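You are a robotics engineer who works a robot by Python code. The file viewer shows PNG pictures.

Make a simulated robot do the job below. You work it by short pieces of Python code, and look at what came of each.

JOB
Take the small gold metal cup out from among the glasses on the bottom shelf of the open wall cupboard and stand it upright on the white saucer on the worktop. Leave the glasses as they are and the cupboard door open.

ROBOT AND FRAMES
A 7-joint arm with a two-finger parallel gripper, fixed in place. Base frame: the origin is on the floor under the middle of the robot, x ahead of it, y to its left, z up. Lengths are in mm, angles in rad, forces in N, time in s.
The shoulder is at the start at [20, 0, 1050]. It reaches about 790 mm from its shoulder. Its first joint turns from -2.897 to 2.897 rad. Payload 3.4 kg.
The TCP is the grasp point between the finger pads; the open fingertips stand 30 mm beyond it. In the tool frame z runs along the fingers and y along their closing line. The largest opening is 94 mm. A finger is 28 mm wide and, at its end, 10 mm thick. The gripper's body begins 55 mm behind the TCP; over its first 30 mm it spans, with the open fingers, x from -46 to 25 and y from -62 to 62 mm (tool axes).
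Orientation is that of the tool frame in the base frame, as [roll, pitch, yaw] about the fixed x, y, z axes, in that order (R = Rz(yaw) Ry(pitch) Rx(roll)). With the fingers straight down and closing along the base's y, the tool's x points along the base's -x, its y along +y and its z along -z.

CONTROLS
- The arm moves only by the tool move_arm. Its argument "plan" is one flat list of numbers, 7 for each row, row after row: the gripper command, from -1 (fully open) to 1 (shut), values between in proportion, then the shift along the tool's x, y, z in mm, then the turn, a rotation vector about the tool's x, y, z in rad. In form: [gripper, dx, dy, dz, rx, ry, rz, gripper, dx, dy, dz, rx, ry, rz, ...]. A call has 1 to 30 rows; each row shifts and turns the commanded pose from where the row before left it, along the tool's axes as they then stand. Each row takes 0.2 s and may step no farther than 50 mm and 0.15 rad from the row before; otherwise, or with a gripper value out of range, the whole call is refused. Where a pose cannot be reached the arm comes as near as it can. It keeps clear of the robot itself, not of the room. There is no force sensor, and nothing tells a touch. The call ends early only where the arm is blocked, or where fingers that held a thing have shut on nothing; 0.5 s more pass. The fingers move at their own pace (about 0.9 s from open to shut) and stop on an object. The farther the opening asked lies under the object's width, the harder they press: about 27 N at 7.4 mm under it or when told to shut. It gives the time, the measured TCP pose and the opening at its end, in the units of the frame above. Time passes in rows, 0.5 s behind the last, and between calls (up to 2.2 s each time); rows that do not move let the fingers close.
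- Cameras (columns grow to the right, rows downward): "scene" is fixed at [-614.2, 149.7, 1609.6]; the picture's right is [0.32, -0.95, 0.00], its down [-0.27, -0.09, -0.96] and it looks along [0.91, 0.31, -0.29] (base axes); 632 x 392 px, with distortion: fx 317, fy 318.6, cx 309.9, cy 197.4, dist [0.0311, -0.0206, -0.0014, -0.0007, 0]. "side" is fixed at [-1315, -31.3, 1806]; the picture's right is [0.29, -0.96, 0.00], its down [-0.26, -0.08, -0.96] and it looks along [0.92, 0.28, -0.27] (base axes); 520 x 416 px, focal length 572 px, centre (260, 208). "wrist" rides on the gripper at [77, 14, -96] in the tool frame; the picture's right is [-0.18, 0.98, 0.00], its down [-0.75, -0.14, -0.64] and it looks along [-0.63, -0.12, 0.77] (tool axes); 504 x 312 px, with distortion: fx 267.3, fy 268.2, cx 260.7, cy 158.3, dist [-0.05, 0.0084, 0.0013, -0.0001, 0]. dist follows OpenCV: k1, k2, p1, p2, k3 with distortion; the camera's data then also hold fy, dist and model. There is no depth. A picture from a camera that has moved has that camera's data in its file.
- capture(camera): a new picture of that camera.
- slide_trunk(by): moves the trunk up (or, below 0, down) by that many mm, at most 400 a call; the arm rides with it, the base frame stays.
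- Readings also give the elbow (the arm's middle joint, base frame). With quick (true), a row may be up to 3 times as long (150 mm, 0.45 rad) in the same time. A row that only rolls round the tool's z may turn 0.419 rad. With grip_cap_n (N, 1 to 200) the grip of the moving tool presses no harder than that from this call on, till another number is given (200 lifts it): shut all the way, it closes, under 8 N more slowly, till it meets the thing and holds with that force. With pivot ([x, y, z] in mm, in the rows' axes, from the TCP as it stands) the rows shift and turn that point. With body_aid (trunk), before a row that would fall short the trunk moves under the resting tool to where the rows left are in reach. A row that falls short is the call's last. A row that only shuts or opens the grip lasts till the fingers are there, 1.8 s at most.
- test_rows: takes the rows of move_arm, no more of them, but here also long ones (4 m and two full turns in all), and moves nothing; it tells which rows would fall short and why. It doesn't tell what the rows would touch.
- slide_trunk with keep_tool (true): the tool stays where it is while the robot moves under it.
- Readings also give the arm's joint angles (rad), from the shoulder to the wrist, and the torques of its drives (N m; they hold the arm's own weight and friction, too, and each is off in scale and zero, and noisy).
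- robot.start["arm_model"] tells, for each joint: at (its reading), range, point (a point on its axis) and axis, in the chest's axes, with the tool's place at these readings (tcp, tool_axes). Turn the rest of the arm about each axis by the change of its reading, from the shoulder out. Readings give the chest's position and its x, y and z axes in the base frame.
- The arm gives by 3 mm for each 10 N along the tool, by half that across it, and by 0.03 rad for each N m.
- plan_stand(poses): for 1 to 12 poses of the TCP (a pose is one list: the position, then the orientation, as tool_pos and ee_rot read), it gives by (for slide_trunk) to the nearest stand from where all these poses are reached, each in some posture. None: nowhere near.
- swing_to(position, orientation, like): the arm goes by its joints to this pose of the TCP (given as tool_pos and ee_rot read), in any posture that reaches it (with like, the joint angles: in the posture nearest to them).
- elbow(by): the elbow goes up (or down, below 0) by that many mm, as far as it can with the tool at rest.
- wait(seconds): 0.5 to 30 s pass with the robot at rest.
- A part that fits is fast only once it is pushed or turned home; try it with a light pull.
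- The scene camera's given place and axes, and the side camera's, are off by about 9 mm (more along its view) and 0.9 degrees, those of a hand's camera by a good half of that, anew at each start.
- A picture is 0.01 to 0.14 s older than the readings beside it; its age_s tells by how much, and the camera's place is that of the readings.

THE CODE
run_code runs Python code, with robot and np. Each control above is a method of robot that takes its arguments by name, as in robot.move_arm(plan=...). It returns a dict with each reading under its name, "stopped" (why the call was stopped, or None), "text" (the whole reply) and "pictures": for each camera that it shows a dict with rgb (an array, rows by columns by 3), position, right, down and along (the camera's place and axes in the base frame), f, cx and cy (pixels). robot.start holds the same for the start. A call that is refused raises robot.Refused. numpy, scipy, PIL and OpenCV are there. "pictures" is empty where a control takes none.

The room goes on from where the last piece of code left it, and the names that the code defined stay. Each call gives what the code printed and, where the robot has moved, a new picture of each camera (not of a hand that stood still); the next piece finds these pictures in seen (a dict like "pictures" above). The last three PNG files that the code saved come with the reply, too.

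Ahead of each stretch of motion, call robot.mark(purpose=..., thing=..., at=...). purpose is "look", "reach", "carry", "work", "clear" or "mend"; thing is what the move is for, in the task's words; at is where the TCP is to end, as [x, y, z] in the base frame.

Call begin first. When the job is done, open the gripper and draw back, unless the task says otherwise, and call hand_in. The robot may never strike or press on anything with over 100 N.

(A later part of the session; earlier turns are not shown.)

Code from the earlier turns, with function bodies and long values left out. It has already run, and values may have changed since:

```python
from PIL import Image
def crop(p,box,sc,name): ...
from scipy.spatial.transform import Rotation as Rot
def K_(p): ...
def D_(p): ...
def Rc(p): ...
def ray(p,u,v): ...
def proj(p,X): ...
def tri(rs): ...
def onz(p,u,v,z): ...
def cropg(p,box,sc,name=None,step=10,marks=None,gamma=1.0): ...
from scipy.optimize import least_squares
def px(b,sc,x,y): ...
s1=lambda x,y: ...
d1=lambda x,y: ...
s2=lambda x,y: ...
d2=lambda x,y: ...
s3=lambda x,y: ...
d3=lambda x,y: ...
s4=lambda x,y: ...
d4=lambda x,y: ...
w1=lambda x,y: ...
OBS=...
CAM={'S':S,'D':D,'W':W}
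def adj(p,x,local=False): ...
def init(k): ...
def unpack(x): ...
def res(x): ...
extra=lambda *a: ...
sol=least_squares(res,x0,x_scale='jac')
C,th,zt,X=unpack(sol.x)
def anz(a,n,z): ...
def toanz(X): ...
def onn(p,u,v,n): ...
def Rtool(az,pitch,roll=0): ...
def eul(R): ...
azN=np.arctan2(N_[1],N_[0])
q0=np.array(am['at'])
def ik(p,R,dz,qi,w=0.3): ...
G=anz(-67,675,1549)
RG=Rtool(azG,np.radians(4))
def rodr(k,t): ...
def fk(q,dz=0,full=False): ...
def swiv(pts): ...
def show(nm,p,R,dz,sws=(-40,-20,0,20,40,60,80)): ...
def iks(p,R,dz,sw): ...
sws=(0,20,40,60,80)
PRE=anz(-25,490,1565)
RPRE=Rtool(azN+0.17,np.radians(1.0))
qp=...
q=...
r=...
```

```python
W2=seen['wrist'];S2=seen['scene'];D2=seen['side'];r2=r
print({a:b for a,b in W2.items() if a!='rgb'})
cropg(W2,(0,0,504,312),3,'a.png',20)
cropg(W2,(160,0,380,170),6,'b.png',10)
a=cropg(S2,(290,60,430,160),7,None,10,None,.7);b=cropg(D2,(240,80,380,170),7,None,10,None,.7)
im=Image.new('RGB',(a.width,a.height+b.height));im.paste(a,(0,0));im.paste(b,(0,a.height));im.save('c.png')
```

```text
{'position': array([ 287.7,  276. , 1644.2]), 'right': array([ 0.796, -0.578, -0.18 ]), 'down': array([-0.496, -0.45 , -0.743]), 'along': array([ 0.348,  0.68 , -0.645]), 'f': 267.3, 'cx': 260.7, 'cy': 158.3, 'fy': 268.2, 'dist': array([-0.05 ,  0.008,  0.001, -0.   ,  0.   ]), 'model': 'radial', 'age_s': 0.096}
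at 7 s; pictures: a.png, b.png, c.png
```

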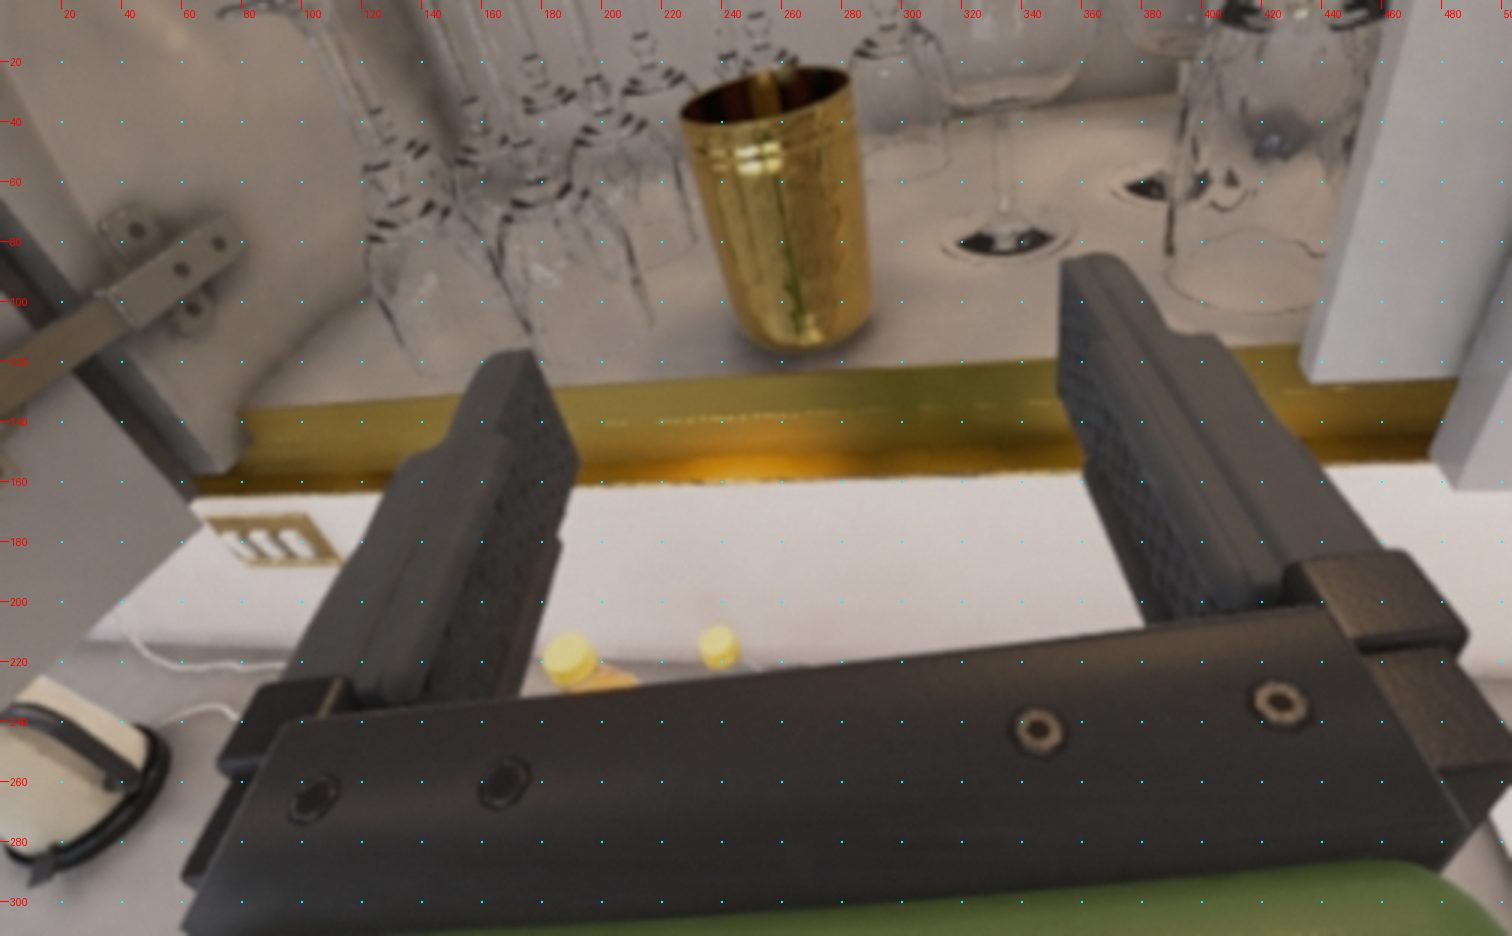

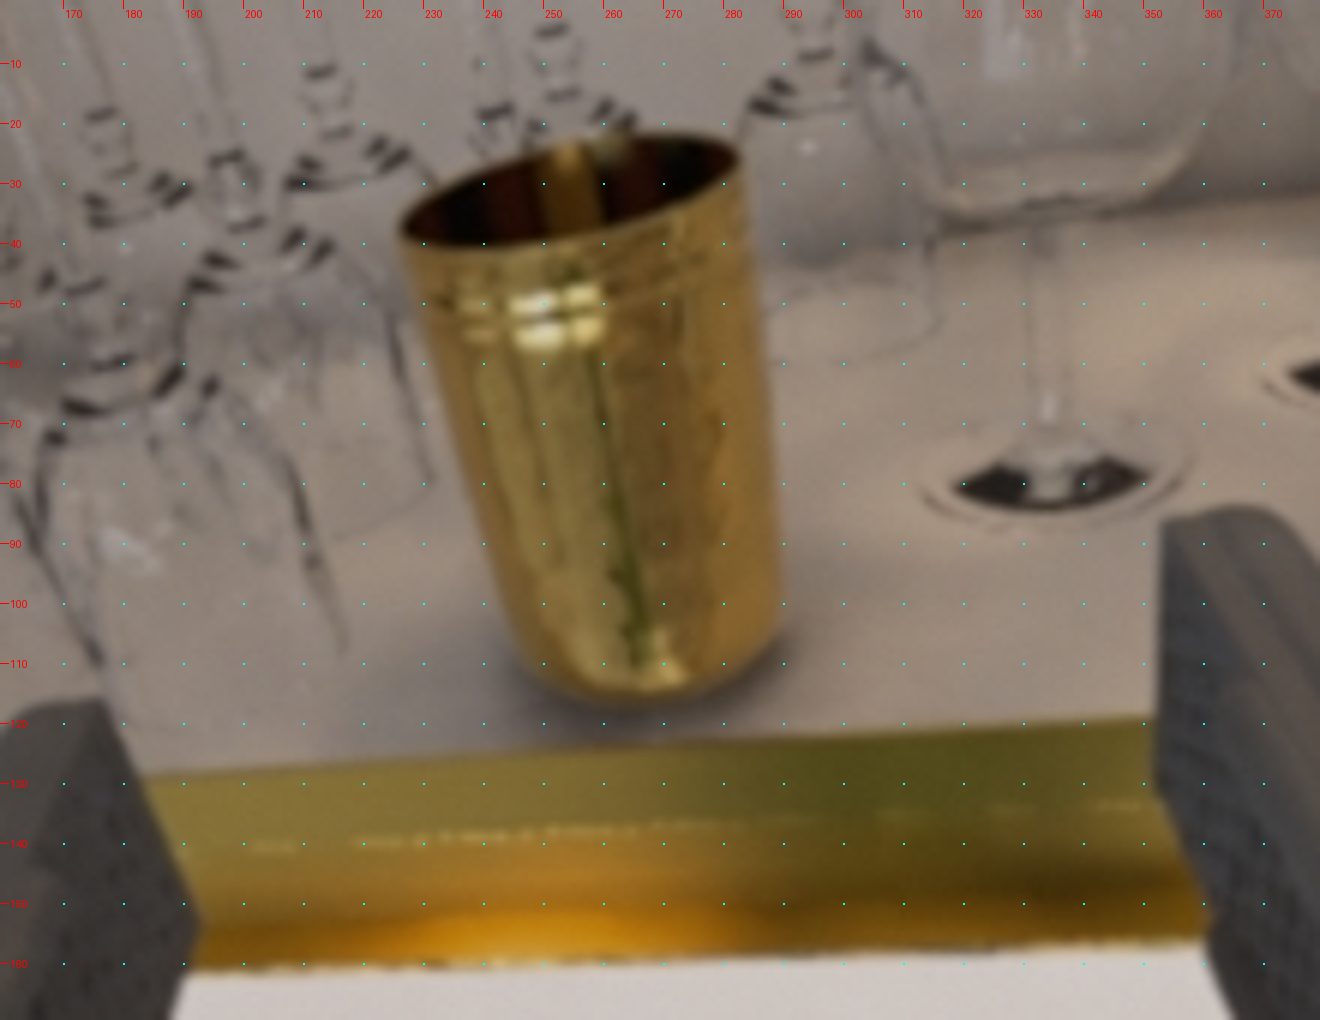

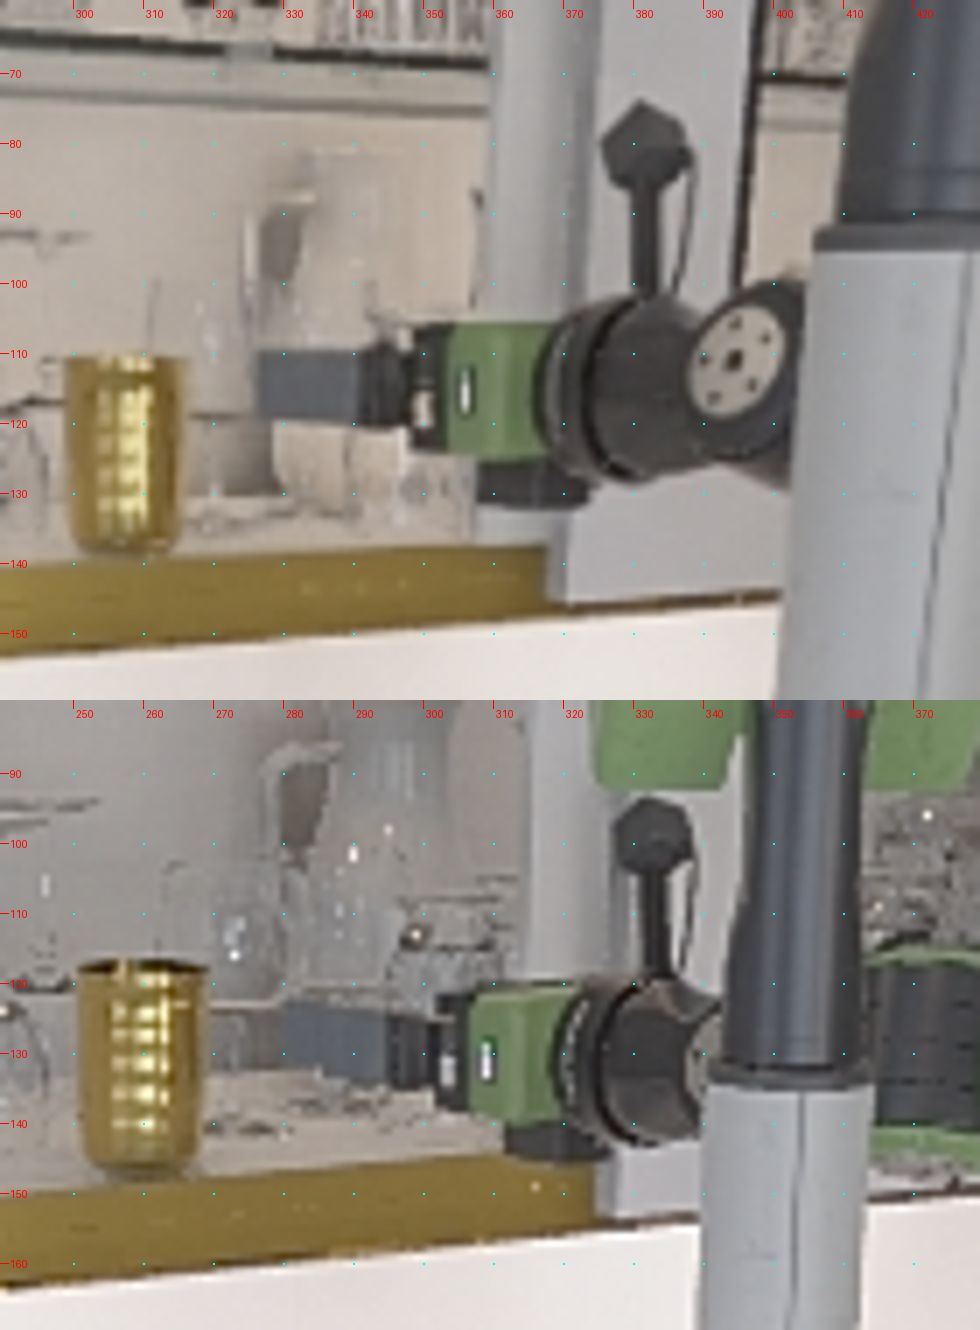

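```python
w2z=lambda x,y:px((160,0),6,x,y)
CAM['W2']=W2
OBS['div']['W2']=w1(1300,352)
OBS['oj']['W2']=w1(570,659);OBS['wat']['W2']=w1(718,648)
OBS['swTR']['W2']=w1(304,513);OBS['swBL']['W2']=w1(245,566);OBS['swTL']['W2']=w1(204,514)
OBS['cupT']['W2']=w2z(570,191)
OBS['tip2']={'S':px((290,60),7,257,384),'D':px((240,80),7,283,333)}
def pose(r): return np.array(r['tool_pos']),Rot.from_euler('xyz',r['ee_rot']).as_matrix()
T2,R2=pose(r2)
fc=[((12,46.9,30),w1(1061,261)),((-12,46.9,30),w1(1058,392)),((12,-46.9,30),w1(530,350)),((-12,-46.9,30),w1(580,460))]
edgeW=[w1(260,409),w2z(150,776),w2z(660,743),w2z(1150,716),w1(1290,345)]
def extra(C,a,n,zt,X):
    r=list((X['tip2']-(T2+R2@[0,-55,29]))/2.5)
    for p,uv in fc: r+=list((proj(C['W2'],T2+R2@np.array(p))[0]-uv)/2.0)
    E=[onz(C['W2'],*uv,X['div'][2])@n for uv in edgeW]
    r+=list((np.array(E)-np.mean(E))/2)
    return r
Xold=X;names=list(OBS)
x0=np.r_[sol.x[:20],np.concatenate([Xold[k] if k in Xold else init(k) for k in names])]
sol=least_squares(res,x0,x_scale='jac',loss='soft_l1',f_scale=2)
C,th,zt,X=unpack(sol.x)
cov=np.linalg.inv(sol.jac.T@sol.jac);sd=np.sqrt(np.diag(cov))
A_=np.array([np.cos(th),np.sin(th),0]);N_=np.array([-np.sin(th),np.cos(th),0]);azN=np.arctan2(N_[1],N_[0])
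print(sol.cost,len(sol.fun)-len(x0),sol.x[:18].reshape(3,6),th,zt,sd[18:20]);print(sol.fun[-16:])
for i,k in enumerate(names): print(k,X[k].round(0),'a,n',round(X[k]@A_),round(X[k]@N_),sd[20+3*i:23+3*i].round(0))
Wa=C['W2'];zs=X['div'][2]
print('edge',[toanz(onz(Wa,*uv,zs)).round(0) for uv in edgeW])
rim=[w2z(*p) for p in[(400,228),(440,187),(520,154),(680,135),(740,158),(690,196),(600,229),(480,249)]]
def circ(Pp):
    Pp=np.array(Pp)[:,:2];k=np.linalg.lstsq(np.c_[2*Pp,np.ones(len(Pp))],(Pp**2).sum(1),rcond=None)[0];rr=np.sqrt(k[2]+k[:2]@k[:2]);return k[:2],rr,np.linalg.norm(Pp-k[:2],axis=1)-rr
print(circ([onz(Wa,*uv,X['cupT'][2]) for uv in rim]))
for nm,uv in[('L glass right edge',w2z(347,650)),('L2 right edge',w2z(432,480)),('wine foot',w2z(1050,470)),('back glass',w2z(850,365)),('R glass left',w1(1165,275)),('cup front',w2z(650,705))]:
    print(nm,toanz(onz(Wa,*uv,zs)).round(0))
```

```text
16.992044315910803 91 [[-0.403  4.524  0.722  0.004  0.006  0.007]
 [-0.568 -1.971  3.421  0.01   0.011  0.008]
 [-1.784 -1.129 -1.489 -0.001 -0.001 -0.001]] -0.7907411778576212 908.773986010989 [0.007 3.75 ]
[-0.364  1.316 -0.299 -0.701  0.817 -0.783 -1.591  0.708  0.659 -0.188
 -0.844 -0.051  0.154  0.184 -0.159 -0.128]
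wBL [-109.  970. 1534.] a,n -766 604 [4. 5. 2.]
wBR [ 118.  740. 1534.] a,n -443 604 [5. 4. 2.]
ldBR [ 179.  677. 1450.] a,n -356 604 [6. 4. 2.]
doorO [-225.  390. 1450.] a,n -436 114 [6. 3. 2.]
doorI [-216.  374. 1450.] a,n -417 110 [6. 3. 2.]
swTL [  50. 1246. 1160.] a,n -850 912 [3. 5. 3.]
swTR [ 152. 1142. 1160.] a,n -705 912 [3. 5. 3.]
swBR [ 153. 1142. 1075.] a,n -705 912 [3. 5. 3.]
swBL [  50. 1246. 1075.] a,n -851 911 [3. 5. 3.]
oj [ 302.  769. 1135.] a,n -334 755 [3. 4. 3.]
wat [ 406.  704. 1116.] a,n -215 784 [4. 3. 3.]
dwin [-156.  439. 1534.] a,n -422 198 [7. 4. 2.]
rBR [ 822.   29. 1534.] a,n 558 604 [13.  2.  2.]
rBL [ 597.  256. 1534.] a,n 237 604 [9. 3. 2.]
div [ 533.  371. 1478.] a,n 111 640 [5. 2. 2.]
cupT [ 442.  526. 1569.] a,n -63 684 [2. 3. 1.]
tip [ 349.   80. 1239.] a,n 189 305 [2. 2. 2.]
c1 [  67.   12. 1315.] a,n 38 56 [8. 2. 3.]
c2 [  68.   -2. 1314.] a,n 49 47 [7. 2. 3.]
c3 [  19.   11. 1186.] a,n 6 21 [6. 2. 4.]
c4 [  18.   -4. 1186.] a,n 16 10 [6. 2. 4.]
h1 [ -44.  186. 1586.] a,n -163 100 [9. 2. 2.]
h2 [ -27.  134. 1586.] a,n -115 75 [8. 2. 2.]
cloth [ 719. -216.  911.] a,n 659 359 [6. 3. 4.]
scale [733. 148. 927.] a,n 411 625 [8. 2. 5.]
gold [470. 386. 916.] a,n 56 606 [3. 2. 3.]
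red [389. 499. 915.] a,n -81 627 [7. 3. 5.]
green [417. 447. 916.] a,n -24 611 [7. 3. 5.]
lemon [539. 593. 935.] a,n -43 801 [9. 4. 5.]
saucer [131. 540. 928.] a,n -292 473 [5. 3. 5.]
well [131. 541. 915.] a,n -292 473 [5. 3. 4.]
pcup [  72.  683. 1020.] a,n -435 531 [8. 6. 6.]
tip2 [ 304.  419. 1564.] a,n -84 511 [2. 2. 1.]
edge [array([-318.,  646., 1478.]), array([-164.,  647., 1478.]), array([ -57.,  647., 1478.]), array([  32.,  646., 1478.]), array([ 108.,  646., 1478.])]
(array([442.367, 527.283]), np.float64(29.127724488510253), array([ 0.459, -0.49 ,  0.308, -0.783,  1.347, -0.59 , -0.657,  0.34 ]))
L glass right edge [-133.  691. 1478.]
L2 right edge [-135.  774. 1478.]
wine foot [  20.  746. 1478.]
back glass [ -28.  819. 1478.]
R glass left [  79.  699. 1478.]
cup front [ -60.  660. 1478.]
at 7 s; pictures: none, as the robot has not moved
```

```python
from scipy.spatial.transform import Slerp
from scipy.interpolate import PchipInterpolator
def gcmd(w): return float(np.clip(1-2*w/94,-1,1))
def mkrows(start,poses,g):
    p,R=start;rows=[]
    for i,(p2,R2_) in enumerate(poses):
        gi=g[i] if hasattr(g,'__len__') else g
        rows+=[float(gi)]+[float(v) for v in R.T@(p2-p)]+[float(v) for v in Rot.from_matrix(R.T@R2_).as_rotvec()]
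        p,R=p2,R2_
    return rows
def bez(ctrl,Ra,Rb,n,ease=True):
    from math import comb
    ctrl=np.array(ctrl,float);k=len(ctrl)-1;u=np.linspace(0,1,400)
    Pp=sum(comb(k,i)*(u**i*(1-u)**(k-i))[:,None]*ctrl[i] for i in range(k+1))
    L=np.r_[0,np.cumsum(np.linalg.norm(np.diff(Pp,axis=0),axis=1))];L/=L[-1]
    t=np.arange(1,n+1)/n
    if ease: t=0.35*t+0.65*(3*t**2-2*t**3)
    t=np.clip(t,0,1);sl=Slerp([0,1],Rot.from_matrix([Ra,Rb]))
    return [(np.array([np.interp(x,L,Pp[:,j]) for j in range(3)]),sl(x).as_matrix()) for x in t]
azG=azN+0.12;PIT=np.radians(4);RG=Rtool(azG,PIT);dG=np.array([np.cos(azG),np.sin(azG),0])
CUP=np.array([442.3,527,1542.]);G=CUP-3*dG
MID=G-85*dG+[0,0,3]
ps=[(MID,RG),(G,RG),(G+[0,0,12]-5*dG,RG),(G+[0,0,15]-150*dG,RG),(anz(-150,500,1300),Rtool(np.radians(73),PIT)),(np.array([131,538,1080]),Rtool(np.radians(85),PIT)),(np.array([131,538,978]),Rtool(np.radians(85),PIT))]
print(robot.test_rows(plan=mkrows(pose(r2),ps,-0.7))['text'])
q=np.array(r2['joint angles'])
for p,R in ps:
    q,e=ik(p,R,214,q);print(q,e)
```

```text
every row is in reach
[-0.127  0.63   1.559  1.378  0.676 -0.225  2.555] 0.0009785908343948253
[-0.53   0.807  1.292  0.792  0.605 -0.066  2.264] 0.0014836066042628903
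[-0.547  0.789  1.286  0.751  0.623 -0.032  2.253] 0.00011000456439387788
[ 0.141  0.598  1.908  1.613  0.831 -0.256  2.651] 0.0011738030928638457
[-0.06   1.266  1.68   2.254  0.489 -0.955  2.234] 0.001513216811620889
[-0.394  2.059  1.237  1.935 -0.649 -0.763  0.816] 0.0024805686496913505
[-0.538  2.059  0.878  1.608 -0.97  -0.601  0.991] 0.0006660568415048845
at 7 s; pictures: scene, wrist, side
```

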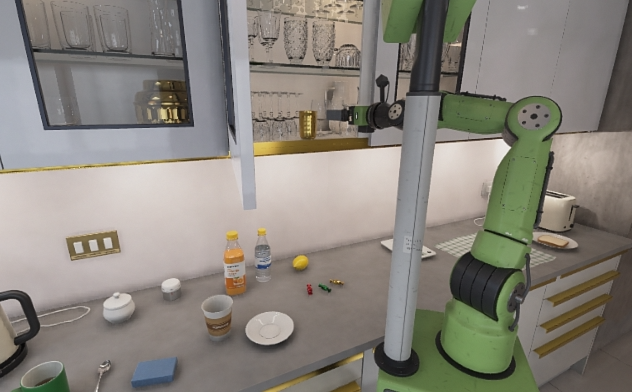

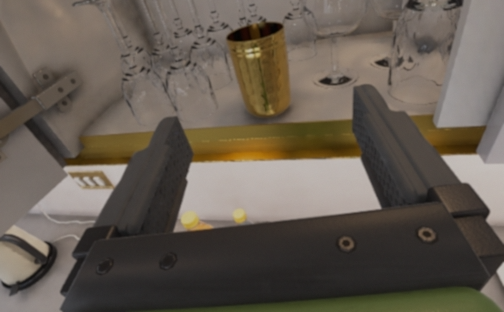

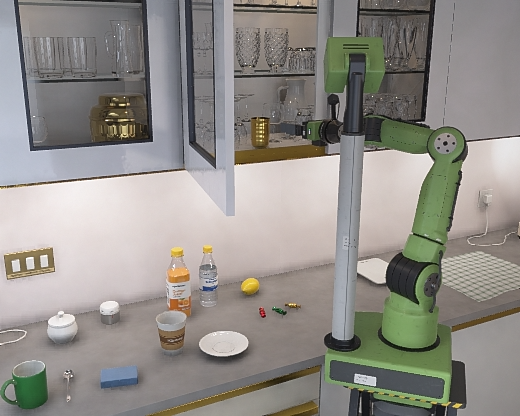

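```python
robot.mark(purpose='reach',thing='small gold metal cup',at=[round(float(v)) for v in G])
MID=G-75*dG+[0,0,2]
ps=bez([T2,MID-45*dG+[0,0,3],MID],R2,RG,6)
r3=robot.move_arm(plan=mkrows(pose(r2),ps,gcmd(80)));print(r3['text']);print(MID)
```

```text
clock: 8.9
tool_pos: [392.9, 465.8, 1541.0]
ee_rot: [-3.081, -1.494, 0.838]
width: 79.8
joint angles: [-0.176, 0.562, 1.372, 1.363, 0.564, -0.169, 2.644]
joint torques: [0.75, -12.15, 4.77, -5.97, -0.88, -1.12, 0.07]
elbow: [189.4, 63.8, 1530.5]
joints allow a turn about the tool's z of: [1.222, -6.109]
trunk travel left (down, up): [-383.0, 3.0]
chest position: [1.9, 1.6, 1262.2]
chest axes: [[1.0, 0.0, -0.0013], [0.0, 1.0, -0.0019], [0.0013, 0.0019, 1.0]]
[ 393.818  465.898 1544.   ]
at 9 s; pictures: scene, wrist, side
```

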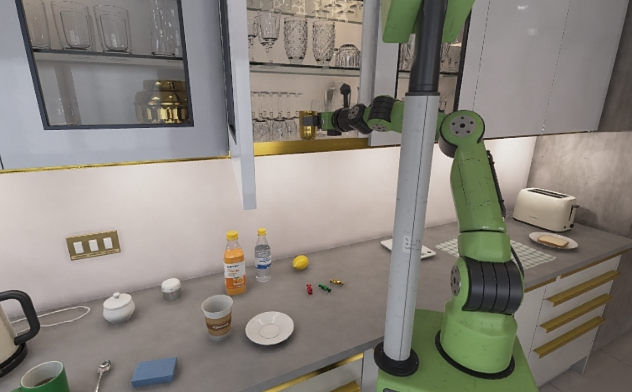

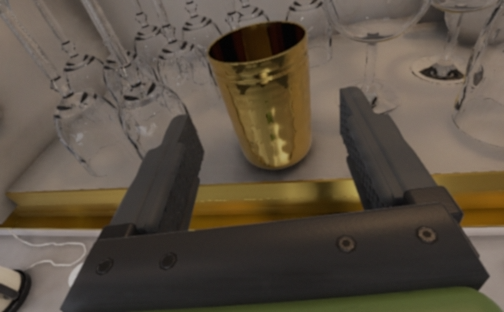

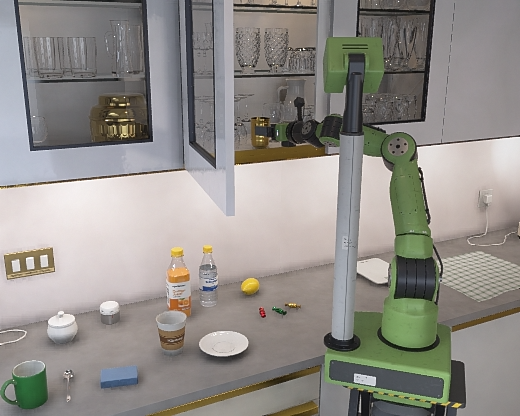

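```python
W3=seen['wrist'];xw=sol.x[12:18].copy();W3a=adj(W3,xw)
ang=np.linspace(0,2*np.pi,24,endpoint=False)
def ring(c,r,z): return np.c_[c[0]+r*np.cos(ang),c[1]+r*np.sin(ang),np.full(len(ang),z)]
mk=proj(W3a,np.r_[ring(CUP,29.5,1569),ring(CUP,23,1478),[anz(a,646,1478) for a in range(-200,60,20)]])
cropg(W3,(100,0,400,230),5,'a.png',10,mk,.8)
```

```text
at 9 s; pictures: a.png
```

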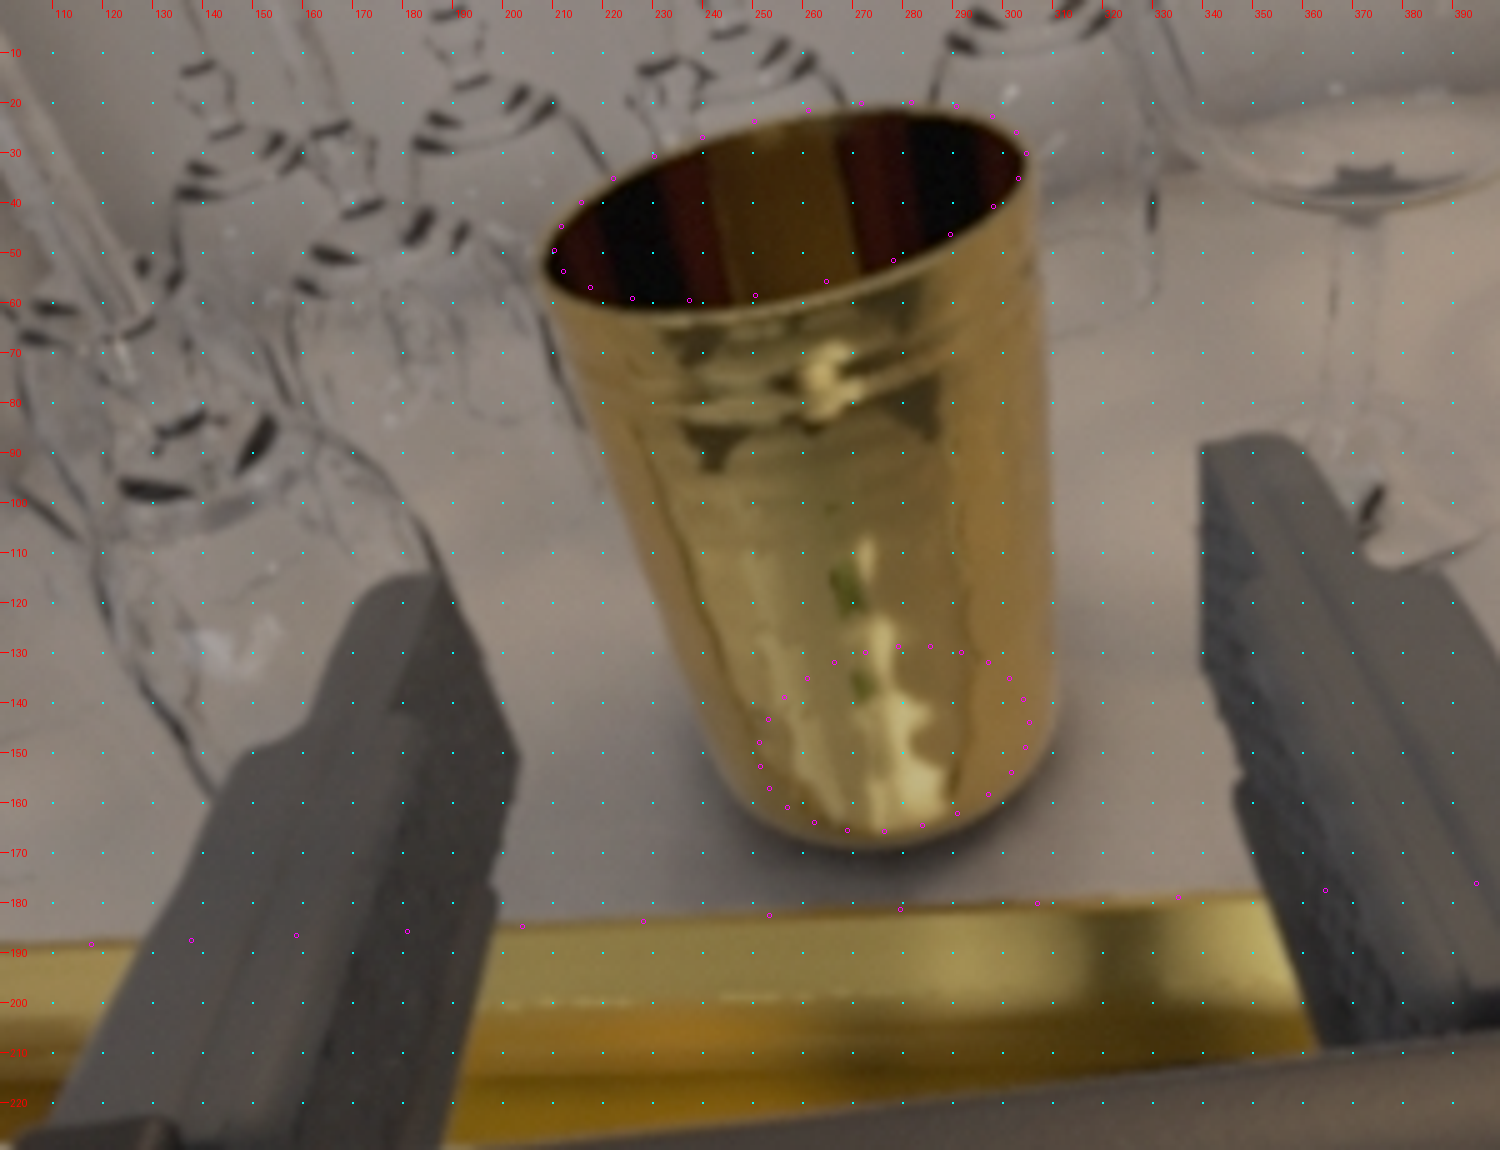

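```python
w3z=lambda x,y:px((100,0),5,x,y)
rim3=[w3z(*p) for p in[(544,264),(580,210),(660,161),(760,127),(900,111),(990,127),(1026,162),(990,212),(880,270),(760,302),(660,311),(580,298)]]
def f(x):
    o=[]
    for cam,rr in((Wa,rim),(W3a,rim3)):
        o+=[np.linalg.norm(onz(cam,*uv,x[2])[:2]-x[:2])-x[3] for uv in rr]
    return o+[(x[2]-1569)/2]
fx=least_squares(f,[442,527,1569,29]);print(fx.x,np.abs(fx.fun).max())
assert np.linalg.norm(fx.x[:2]-CUP[:2])<5
CUP=np.r_[fx.x[:2],1542];G=CUP-2*dG
robot.mark(purpose='reach',thing='small gold metal cup',at=[round(float(v)) for v in G])
T3,R3=pose(r3)
ps=bez([T3,G],R3,RG,6)
r4=robot.move_arm(plan=mkrows((T3,R3),ps,gcmd(80))+[1,0,0,0,0,0,0]);print(r4['text'],G)
```

```text
[ 436.53   519.375 1571.513   27.977] 2.232674963251135
Traceback (most recent call last):
  File "code19", line 10, in <module>
    assert np.linalg.norm(fx.x[:2]-CUP[:2])<5
           ^^^^^^^^^^^^^^^^^^^^^^^^^^^^^^^^^^
AssertionError
at 9 s; pictures: none, as the robot has not moved
```

```python
aa=np.linspace(0,2*np.pi,721)
def dcirc(cam,c,r,z,uvs):
    pp=proj(cam,np.c_[c[0]+r*np.cos(aa),c[1]+r*np.sin(aa),np.full(len(aa),z)]);o=[]
    for uv in uvs:
        i=min(np.argmin(np.linalg.norm(pp-uv,axis=1)),len(pp)-2);t=pp[i+1]-pp[i];t/=np.linalg.norm(t);d=np.array(uv)-pp[i]
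        o.append(t[0]*d[1]-t[1]*d[0])
    return o
for wgt in(0,2):
    def f(x):
        o=dcirc(Wa,x[:2],x[3],x[2],rim)+dcirc(W3a,x[:2],x[3],x[2],rim3)
        for c in 'SD': o+=list(wgt*(proj(C[c],x[:3])[0]-OBS['cupT'][c]))
        return o
    fx=least_squares(f,[442,527,1569,29],diff_step=1e-5);print(fx.x,fx.fun.round(1))
```

```text
[ 438.531  522.724 1570.207   28.891] [-0.7 -0.1  0.3  0.2  1.8 -0.5 -0.7 -0.6  1.  -0.6 -0.5 -0.3 -0.6 -0.7
  0.4 -0.6 -0.6 -0.3  0.1  0.4  0.  -0.   0.   0. ]
[ 439.819  524.721 1569.428   29.289] [-0.8 -0.   0.4  0.3  1.6 -0.8 -0.9 -0.8  0.9 -0.7 -0.6 -0.4 -0.6 -0.7
  0.5 -0.4 -0.5 -0.2  0.2  0.5  0.6 -0.3  0.2  1. ]
at 9 s; pictures: none, as the robot has not moved
```

```python
CUP=np.r_[fx.x[:2],1542];G=CUP-1*dG
robot.mark(purpose='reach',thing='small gold metal cup',at=[round(float(v)) for v in G])
T3,R3=pose(r3)
ps=bez([T3,G],R3,RG,6)
r4=robot.move_arm(plan=mkrows((T3,R3),ps,gcmd(80))+[1,0,0,0,0,0,0]);print(r4['text'],G)
```

```text
clock: 11.5
tool_pos: [439.3, 525.4, 1544.8]
ee_rot: [3.067, -1.501, 0.976]
width: 64.3
joint angles: [-0.543, 0.757, 1.162, 0.82, 0.555, -0.019, 2.37]
joint torques: [0.62, -17.24, 4.13, -5.21, -1.68, -1.02, 0.04]
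elbow: [203.0, 145.7, 1488.1]
joints allow a turn about the tool's z of: [1.745, -6.283]
trunk travel left (down, up): [-383.0, 3.0]
chest position: [2.1, 2.0, 1262.2]
chest axes: [[1.0, 0.0, -0.0014], [0.0, 1.0, -0.0022], [0.0014, 0.0022, 1.0]] [ 439.197  523.938 1542.   ]
at 12 s; pictures: scene, wrist, side
```

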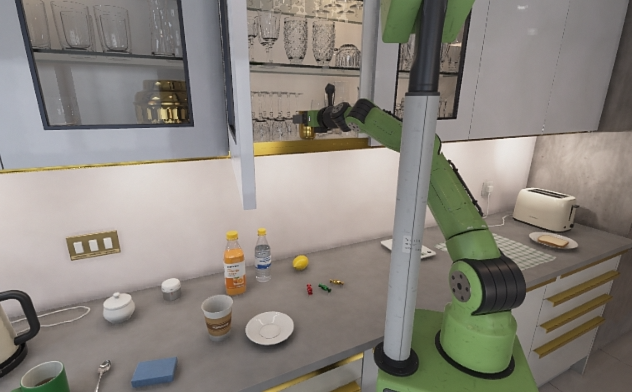

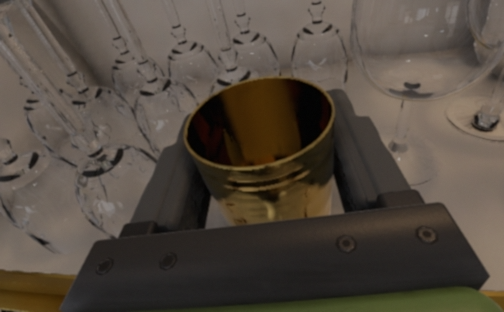

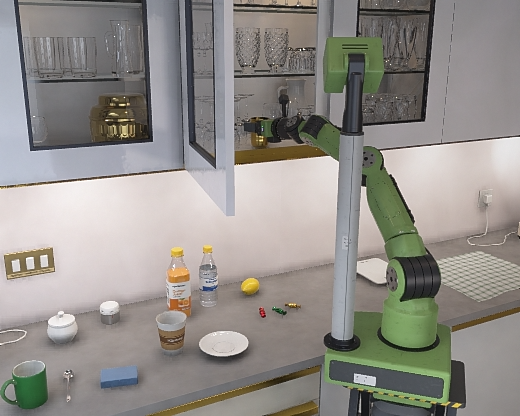

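```python
W4=seen['wrist'];W4a=adj(W4,xw);T4,R4=pose(r4)
cropg(W4,(100,40,440,260),4,'a.png',20,proj(W4a,ring(CUP,29.3,1569.4)),.7)
camT=R4.T@(W4a['position']-T4);camR=Rc(W4a)@R4
def wcam(p,R):
    q=dict(W4a);q['position']=p+R@camT;q['right'],q['down'],q['along']=camR@R.T;return q
SA=np.array([131,540.5])
mk=[]
for p,az in[((250,440,1070),70),((230,440,1050),76),((220,420,1040),78),((200,460,1040),78)]:
    m=proj(wcam(np.array(p,float),Rtool(np.radians(az),PIT)),ring(SA,77,928));mk+=list(m);print(p,az,m.mean(0))
cropg(W4,(0,0,504,312),3,'b.png',20,mk,.7)
```

```text
(250, 440, 1070) 70 [149.646 243.653]
(230, 440, 1050) 76 [168.931 213.951]
(220, 420, 1040) 78 [177.728 187.038]
(200, 460, 1040) 78 [197.704 212.259]
at 12 s; pictures: a.png, b.png
```

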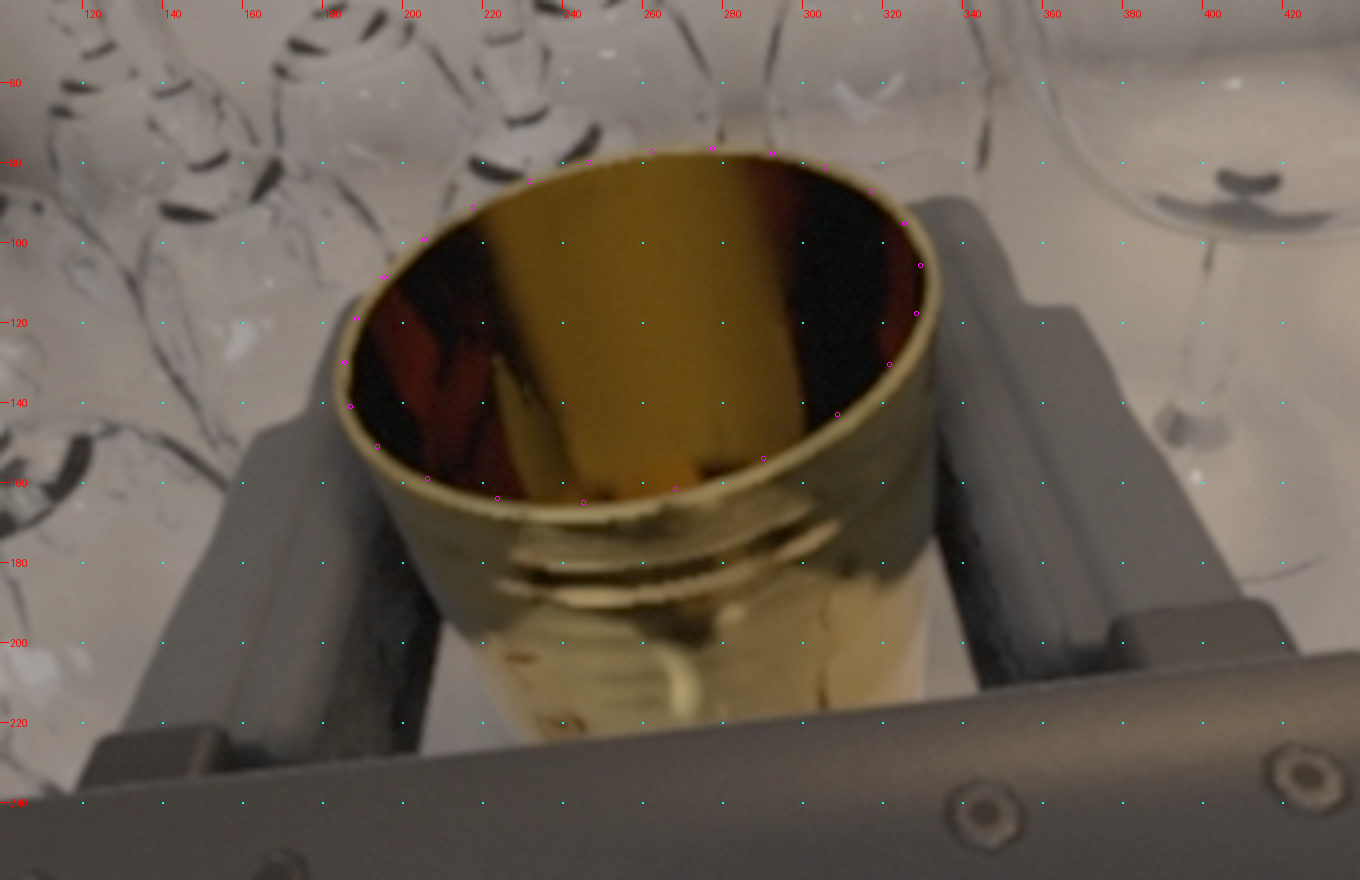

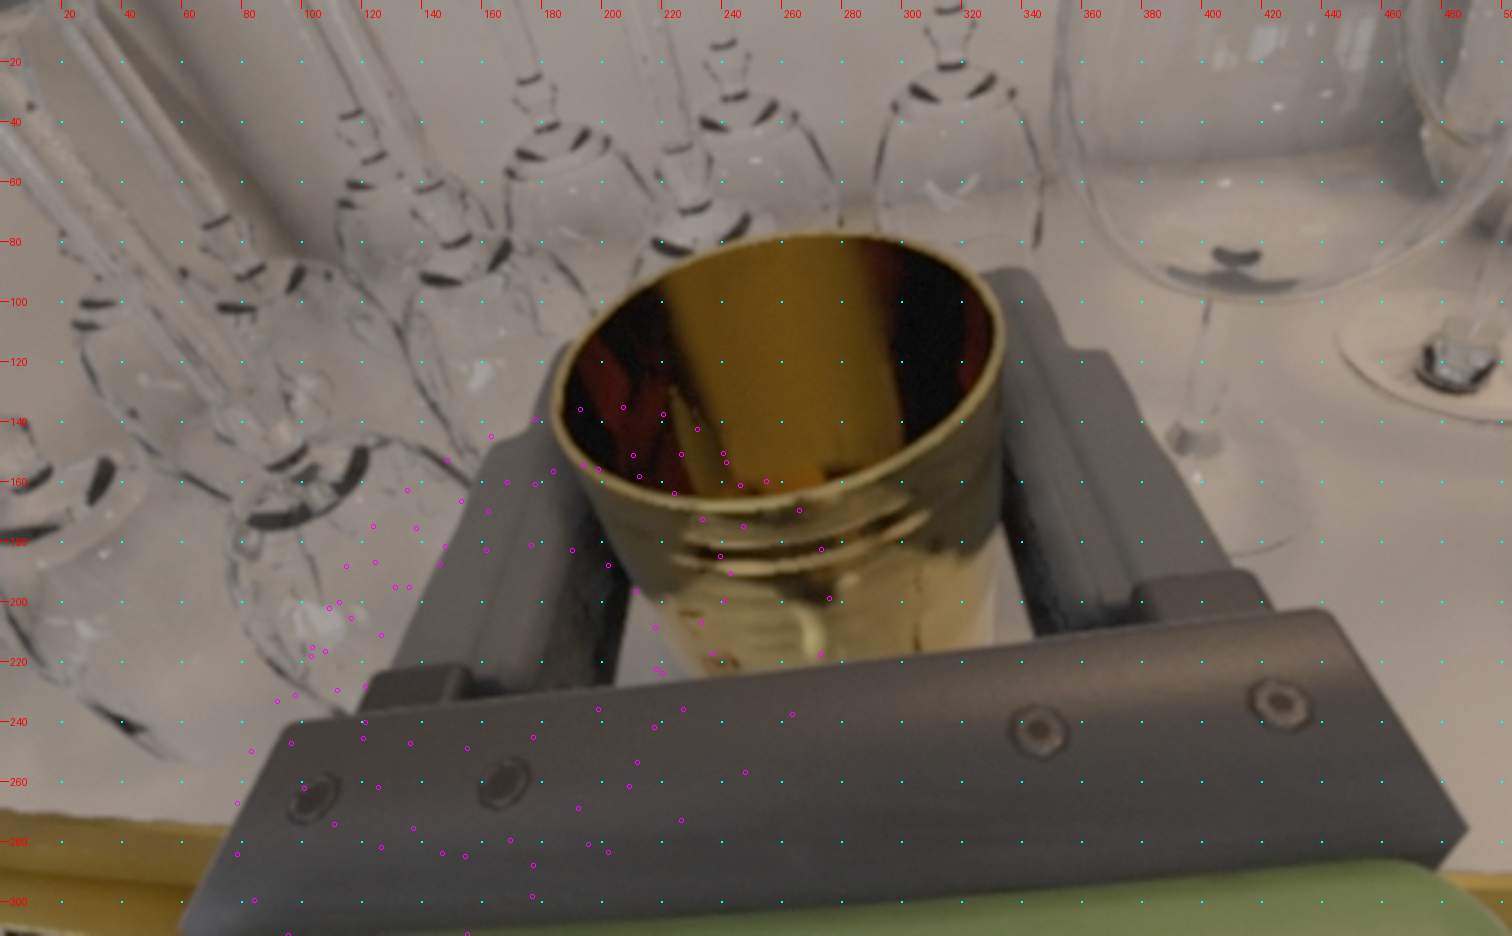

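```python
azP=np.radians(84);RP=Rtool(azP,PIT);dP=np.array([np.cos(azP),np.sin(azP),0])
HOV=np.r_[SA,1020.]
pts_=[T4-b*dG+[0,0,z] for b,z in[(0,4),(4,11),(18,15),(42,16),(72,15),(104,11),(133,-6)]]
ctrl=np.array([pts_[-1],pts_[-1]-60*dG+[0,0,-70],np.r_[SA+[15,-15],1230],HOV])
dense=np.array([ctrl[0]]+[p for p,_ in bez(ctrl,R4,RP,400,False)])
L=np.r_[0,np.cumsum(np.linalg.norm(np.diff(dense,axis=0),axis=1))]
st=np.array([36]+[42]*11+[36,28,20,12,5.]);st*=L[-1]/st.sum();print(L[-1],st.max())
pts_+=[np.array([np.interp(x,L,dense[:,j]) for j in range(3)]) for x in np.cumsum(st)]
n=len(pts_);t=np.clip((np.arange(n)-4)/14,0,1);t=3*t**2-2*t**3
sl=Slerp([0,1],Rot.from_matrix([R4,Rot.from_rotvec([0,0,azP-azG]).as_matrix()@R4]))
carry=[(p,sl(x).as_matrix()) for p,x in zip(pts_,t)]
RP=carry[-1][1]
q=np.array(r4['joint angles'])
for p,R in carry:
    q,e=ik(p,R,214,q);print(toanz(p).round(0),round(np.degrees(np.arctan2(R[1,2],R[0,2]))),q.round(2),round(e,1),toanz(fk(q,214,True)[2][3]).round(0))
rows=mkrows((T4,R4),carry,1)
PL=np.r_[SA,976.]
print(robot.test_rows(plan=mkrows((T4,R4),carry+[(PL,RP),(PL-70*dP+[0,0,15],RP),(PL-110*dP+[20,0,110],RP)],1))['text'])
```

```text
589.2509389548362 41.31642643756781
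[ -65.  682. 1549.] 52 [-0.57  0.77  1.14  0.76  0.56  0.01  2.35] 0.0 [  32.  251. 1484.]
[ -64.  678. 1556.] 52 [-0.58  0.76  1.14  0.75  0.57  0.03  2.35] 0.0 [  30.  248. 1487.]
[ -62.  664. 1560.] 52 [-0.5   0.71  1.19  0.87  0.58 -0.01  2.4 ] 0.0 [  43.  236. 1498.]
[ -59.  640. 1561.] 52 [-0.38  0.64  1.26  1.06  0.58 -0.07  2.49] 0.0 [  62.  214. 1514.]
[ -56.  610. 1560.] 52 [-0.23  0.57  1.34  1.26  0.58 -0.11  2.59] 0.0 [  78.  186. 1531.]
[ -52.  579. 1556.] 52 [-0.06  0.49  1.45  1.45  0.55 -0.15  2.7 ] 0.0 [  91.  154. 1545.]
[ -49.  550. 1539.] 53 [ 0.15  0.45  1.58  1.65  0.49 -0.21  2.78] 0.0 [ 105.  126. 1553.]
[ -54.  531. 1509.] 55 [ 0.26  0.45  1.66  1.82  0.45 -0.31  2.82] 0.0 [ 115.  115. 1554.]
[ -71.  518. 1474.] 58 [ 0.26  0.48  1.66  1.97  0.43 -0.44  2.85] 0.0 [ 121.  119. 1551.]
[ -91.  508. 1440.] 61 [ 0.19  0.52  1.62  2.08  0.42 -0.57  2.85] 0.0 [ 125.  134. 1543.]
[-113.  501. 1405.] 64 [ 0.09  0.59  1.56  2.16  0.42 -0.69  2.82] 0.0 [ 129.  157. 1530.]
[-135.  495. 1371.] 68 [-0.01  0.69  1.5   2.22  0.4  -0.81  2.74] 0.0 [ 133.  187. 1510.]
[-157.  490. 1336.] 71 [-0.09  0.82  1.45  2.26  0.36 -0.92  2.61] 0.0 [ 138.  221. 1480.]
[-179.  486. 1301.] 75 [-0.15  1.    1.42  2.27  0.26 -1.    2.38] 0.0 [ 146.  257. 1434.]
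[-199.  482. 1266.] 78 [-0.19  1.23  1.41  2.27  0.1  -1.05  2.03] 0.0 [ 155.  288. 1366.]
[-219.  480. 1230.] 80 [-0.22  1.47  1.39  2.24 -0.13 -1.05  1.62] 0.0 [ 154.  306. 1289.]
[-238.  478. 1193.] 82 [-0.26  1.67  1.34  2.19 -0.34 -1.    1.27] 0.0 [ 142.  310. 1224.]
[-255.  476. 1155.] 84 [-0.31  1.81  1.28  2.13 -0.51 -0.93  1.05] 0.0 [ 126.  306. 1176.]
[-270.  475. 1117.] 84 [-0.35  1.93  1.23  2.04 -0.63 -0.86  0.9 ] 0.0 [ 109.  299. 1139.]
[-280.  474. 1083.] 84 [-0.38  2.01  1.19  1.95 -0.7  -0.78  0.83] 0.0 [  95.  291. 1113.]
[-287.  473. 1056.] 84 [-0.41  2.06  1.14  1.88 -0.75 -0.72  0.81] 0.0 [  85.  285. 1099.]
[-290.  473. 1037.] 84 [-0.45  2.06  1.08  1.81 -0.82 -0.69  0.84] 0.0 [  76.  286. 1097.]
[-292.  473. 1025.] 84 [-0.47  2.06  1.04  1.77 -0.85 -0.67  0.86] 0.0 [  71.  287. 1096.]
[-292.  473. 1020.] 84 [-0.48  2.06  1.03  1.75 -0.87 -0.67  0.87] 0.0 [  68.  287. 1096.]
would fall short: row 26, 27 (row 26: the arm would meet the robot's body; short by 22.0 mm and 0.0 rad; another posture of the arm reaches the last pose; with body_aid the robot looks for a place from which the rows are in reach)
at 12 s; pictures: scene, wrist, side
```

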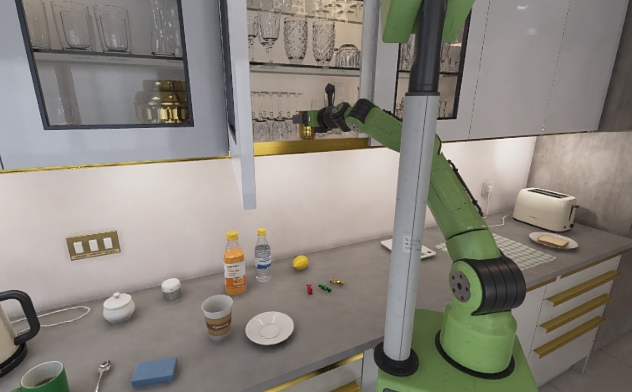

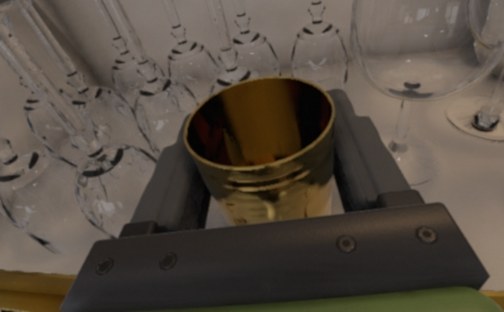

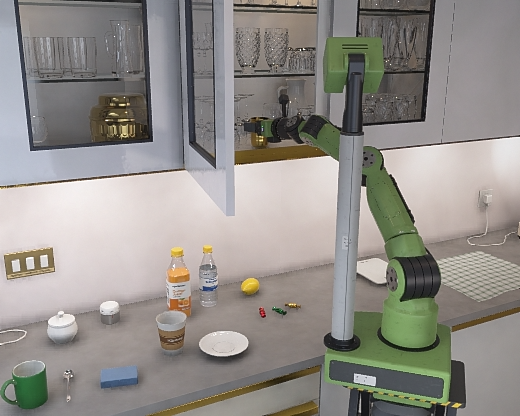

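```python
DROP=200;up=np.array([0,0,DROP])
azP=np.radians(82);dP=np.array([np.cos(azP),np.sin(azP),0])
pts_=[T4-b*dG+[0,0,z] for b,z in[(0,4),(4,11),(18,15),(42,16),(72,15),(104,11),(131,-4)]]
ctrl=np.array([pts_[-1],pts_[-1]-55*dG+[0,0,-60],np.r_[SA+[30,-25],1320],HOV+up])
dense=np.array([ctrl[0]]+[p for p,_ in bez(ctrl,R4,RP,400,False)])
L=np.r_[0,np.cumsum(np.linalg.norm(np.diff(dense,axis=0),axis=1))]
st=np.array([33]+[37]*8+[34,28,19,9.]);st*=L[-1]/st.sum();print(L[-1],st.max())
pts_+=[np.array([np.interp(x,L,dense[:,j]) for j in range(3)]) for x in np.cumsum(st)]
n=len(pts_);t=np.clip((np.arange(n)-3)/15,0,1);t=3*t**2-2*t**3
sl=Slerp([0,1],Rot.from_matrix([R4,Rot.from_rotvec([0,0,azP-azG]).as_matrix()@R4]))
carry=[(p,sl(x).as_matrix()) for p,x in zip(pts_,t)]
RP=carry[-1][1]
q=np.array(r4['joint angles'])
for p,R in carry:
    q,e=ik(p,R,214,q);print(toanz(p).round(0),round(np.degrees(np.arctan2(R[1,2],R[0,2]))),q.round(2),round(e,1),toanz(fk(q,214,True)[2][3]).round(0))
rows=mkrows((T4,R4),carry,1)
print(robot.test_rows(plan=mkrows((T4,R4),carry+[(PL+up,RP),(PL+up-70*dP+[0,0,15],RP),(PL+up-110*dP+[20,0,110],RP)],1))['text'])
```

```text
419.173351859378 37.01530792075653
[ -65.  682. 1549.] 52 [-0.57  0.77  1.14  0.76  0.56  0.01  2.35] 0.0 [  32.  251. 1484.]
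[ -64.  678. 1556.] 52 [-0.58  0.76  1.14  0.75  0.57  0.03  2.35] 0.0 [  30.  248. 1487.]
[ -62.  664. 1560.] 52 [-0.5   0.71  1.19  0.87  0.58 -0.01  2.4 ] 0.0 [  43.  236. 1498.]
[ -59.  640. 1561.] 52 [-0.38  0.64  1.26  1.06  0.58 -0.07  2.49] 0.0 [  62.  214. 1514.]
[ -56.  610. 1560.] 52 [-0.23  0.57  1.35  1.26  0.57 -0.11  2.59] 0.0 [  80.  186. 1530.]
[ -52.  579. 1556.] 53 [-0.04  0.5   1.46  1.45  0.53 -0.14  2.68] 0.0 [  94.  154. 1544.]
[ -49.  552. 1541.] 55 [ 0.16  0.46  1.59  1.64  0.46 -0.19  2.75] 0.0 [ 109.  128. 1551.]
[ -55.  533. 1515.] 57 [ 0.26  0.47  1.66  1.8   0.42 -0.28  2.78] 0.0 [ 120.  116. 1552.]
[ -74.  519. 1486.] 60 [ 0.27  0.48  1.68  1.93  0.4  -0.39  2.81] 0.0 [ 123.  118. 1550.]
[ -96.  509. 1458.] 62 [ 0.21  0.51  1.65  2.02  0.4  -0.49  2.82] 0.0 [ 124.  128. 1546.]
[-120.  502. 1431.] 65 [ 0.12  0.55  1.6   2.1   0.4  -0.59  2.81] 0.0 [ 123.  146. 1538.]
[-145.  495. 1404.] 68 [ 0.01  0.6   1.54  2.15  0.41 -0.69  2.79] 0.0 [ 121.  168. 1528.]
[-170.  490. 1378.] 71 [-0.09  0.67  1.49  2.18  0.41 -0.78  2.75] 0.0 [ 116.  195. 1513.]
[-195.  486. 1351.] 74 [-0.2   0.76  1.43  2.2   0.4  -0.87  2.69] 0.0 [ 109.  223. 1493.]
[-220.  482. 1323.] 77 [-0.29  0.86  1.39  2.21  0.37 -0.95  2.59] 0.0 [ 101.  251. 1467.]
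[-244.  479. 1295.] 79 [-0.36  0.98  1.34  2.19  0.29 -1.02  2.45] 0.0 [  93.  277. 1436.]
[-264.  476. 1268.] 81 [-0.42  1.1   1.29  2.17  0.16 -1.07  2.25] 0.0 [  85.  299. 1402.]
[-280.  474. 1245.] 82 [-0.46  1.19  1.23  2.15 -0.03 -1.11  2.04] 0.0 [  77.  314. 1371.]
[-289.  474. 1228.] 82 [-0.5   1.25  1.17  2.13 -0.19 -1.12  1.88] 0.0 [  70.  322. 1351.]
[-292.  473. 1220.] 82 [-0.51  1.28  1.14  2.12 -0.27 -1.13  1.8 ] 0.0 [  66.  325. 1341.]
every row is in reach
at 12 s; pictures: scene, wrist, side
```

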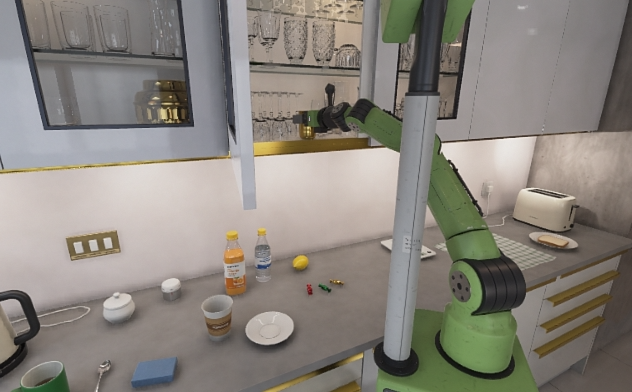

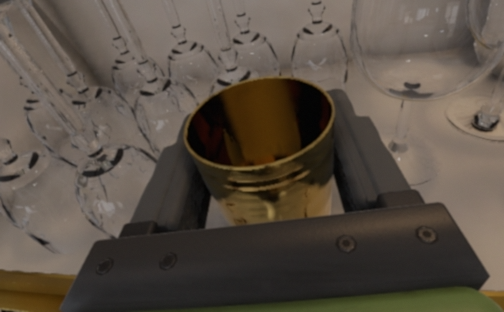

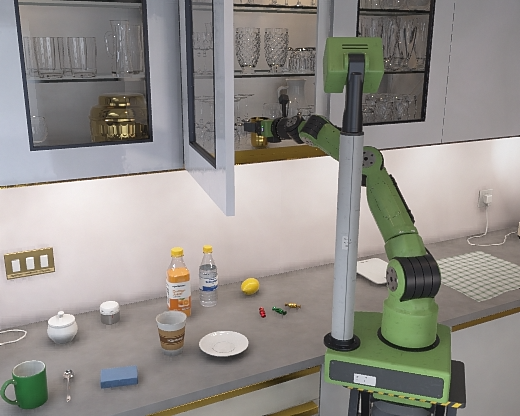

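```python
robot.mark(purpose='carry',thing='small gold metal cup',at=[131,540,981])
r5=robot.move_arm(plan=rows);print(r5['text'])
```

```text
clock: 15.9
tool_pos: [132.0, 539.0, 1218.9]
ee_rot: [-3.14, -1.504, 1.43]
width: 64.3
joint angles: [-0.494, 1.318, 1.171, 2.131, -0.293, -1.136, 1.735]
joint torques: [0.26, -13.9, 7.94, -1.69, -1.61, -0.32, 0.03]
elbow: [284.0, 177.2, 1330.4]
joints allow a turn about the tool's z of: [1.745, -5.76]
trunk travel left (down, up): [-383.0, 3.0]
chest position: [1.4, 2.6, 1262.4]
chest axes: [[1.0, 0.0, -0.0012], [0.0, 1.0, -0.0023], [0.0012, 0.0023, 1.0]]
at 16 s; pictures: scene, wrist, side
```

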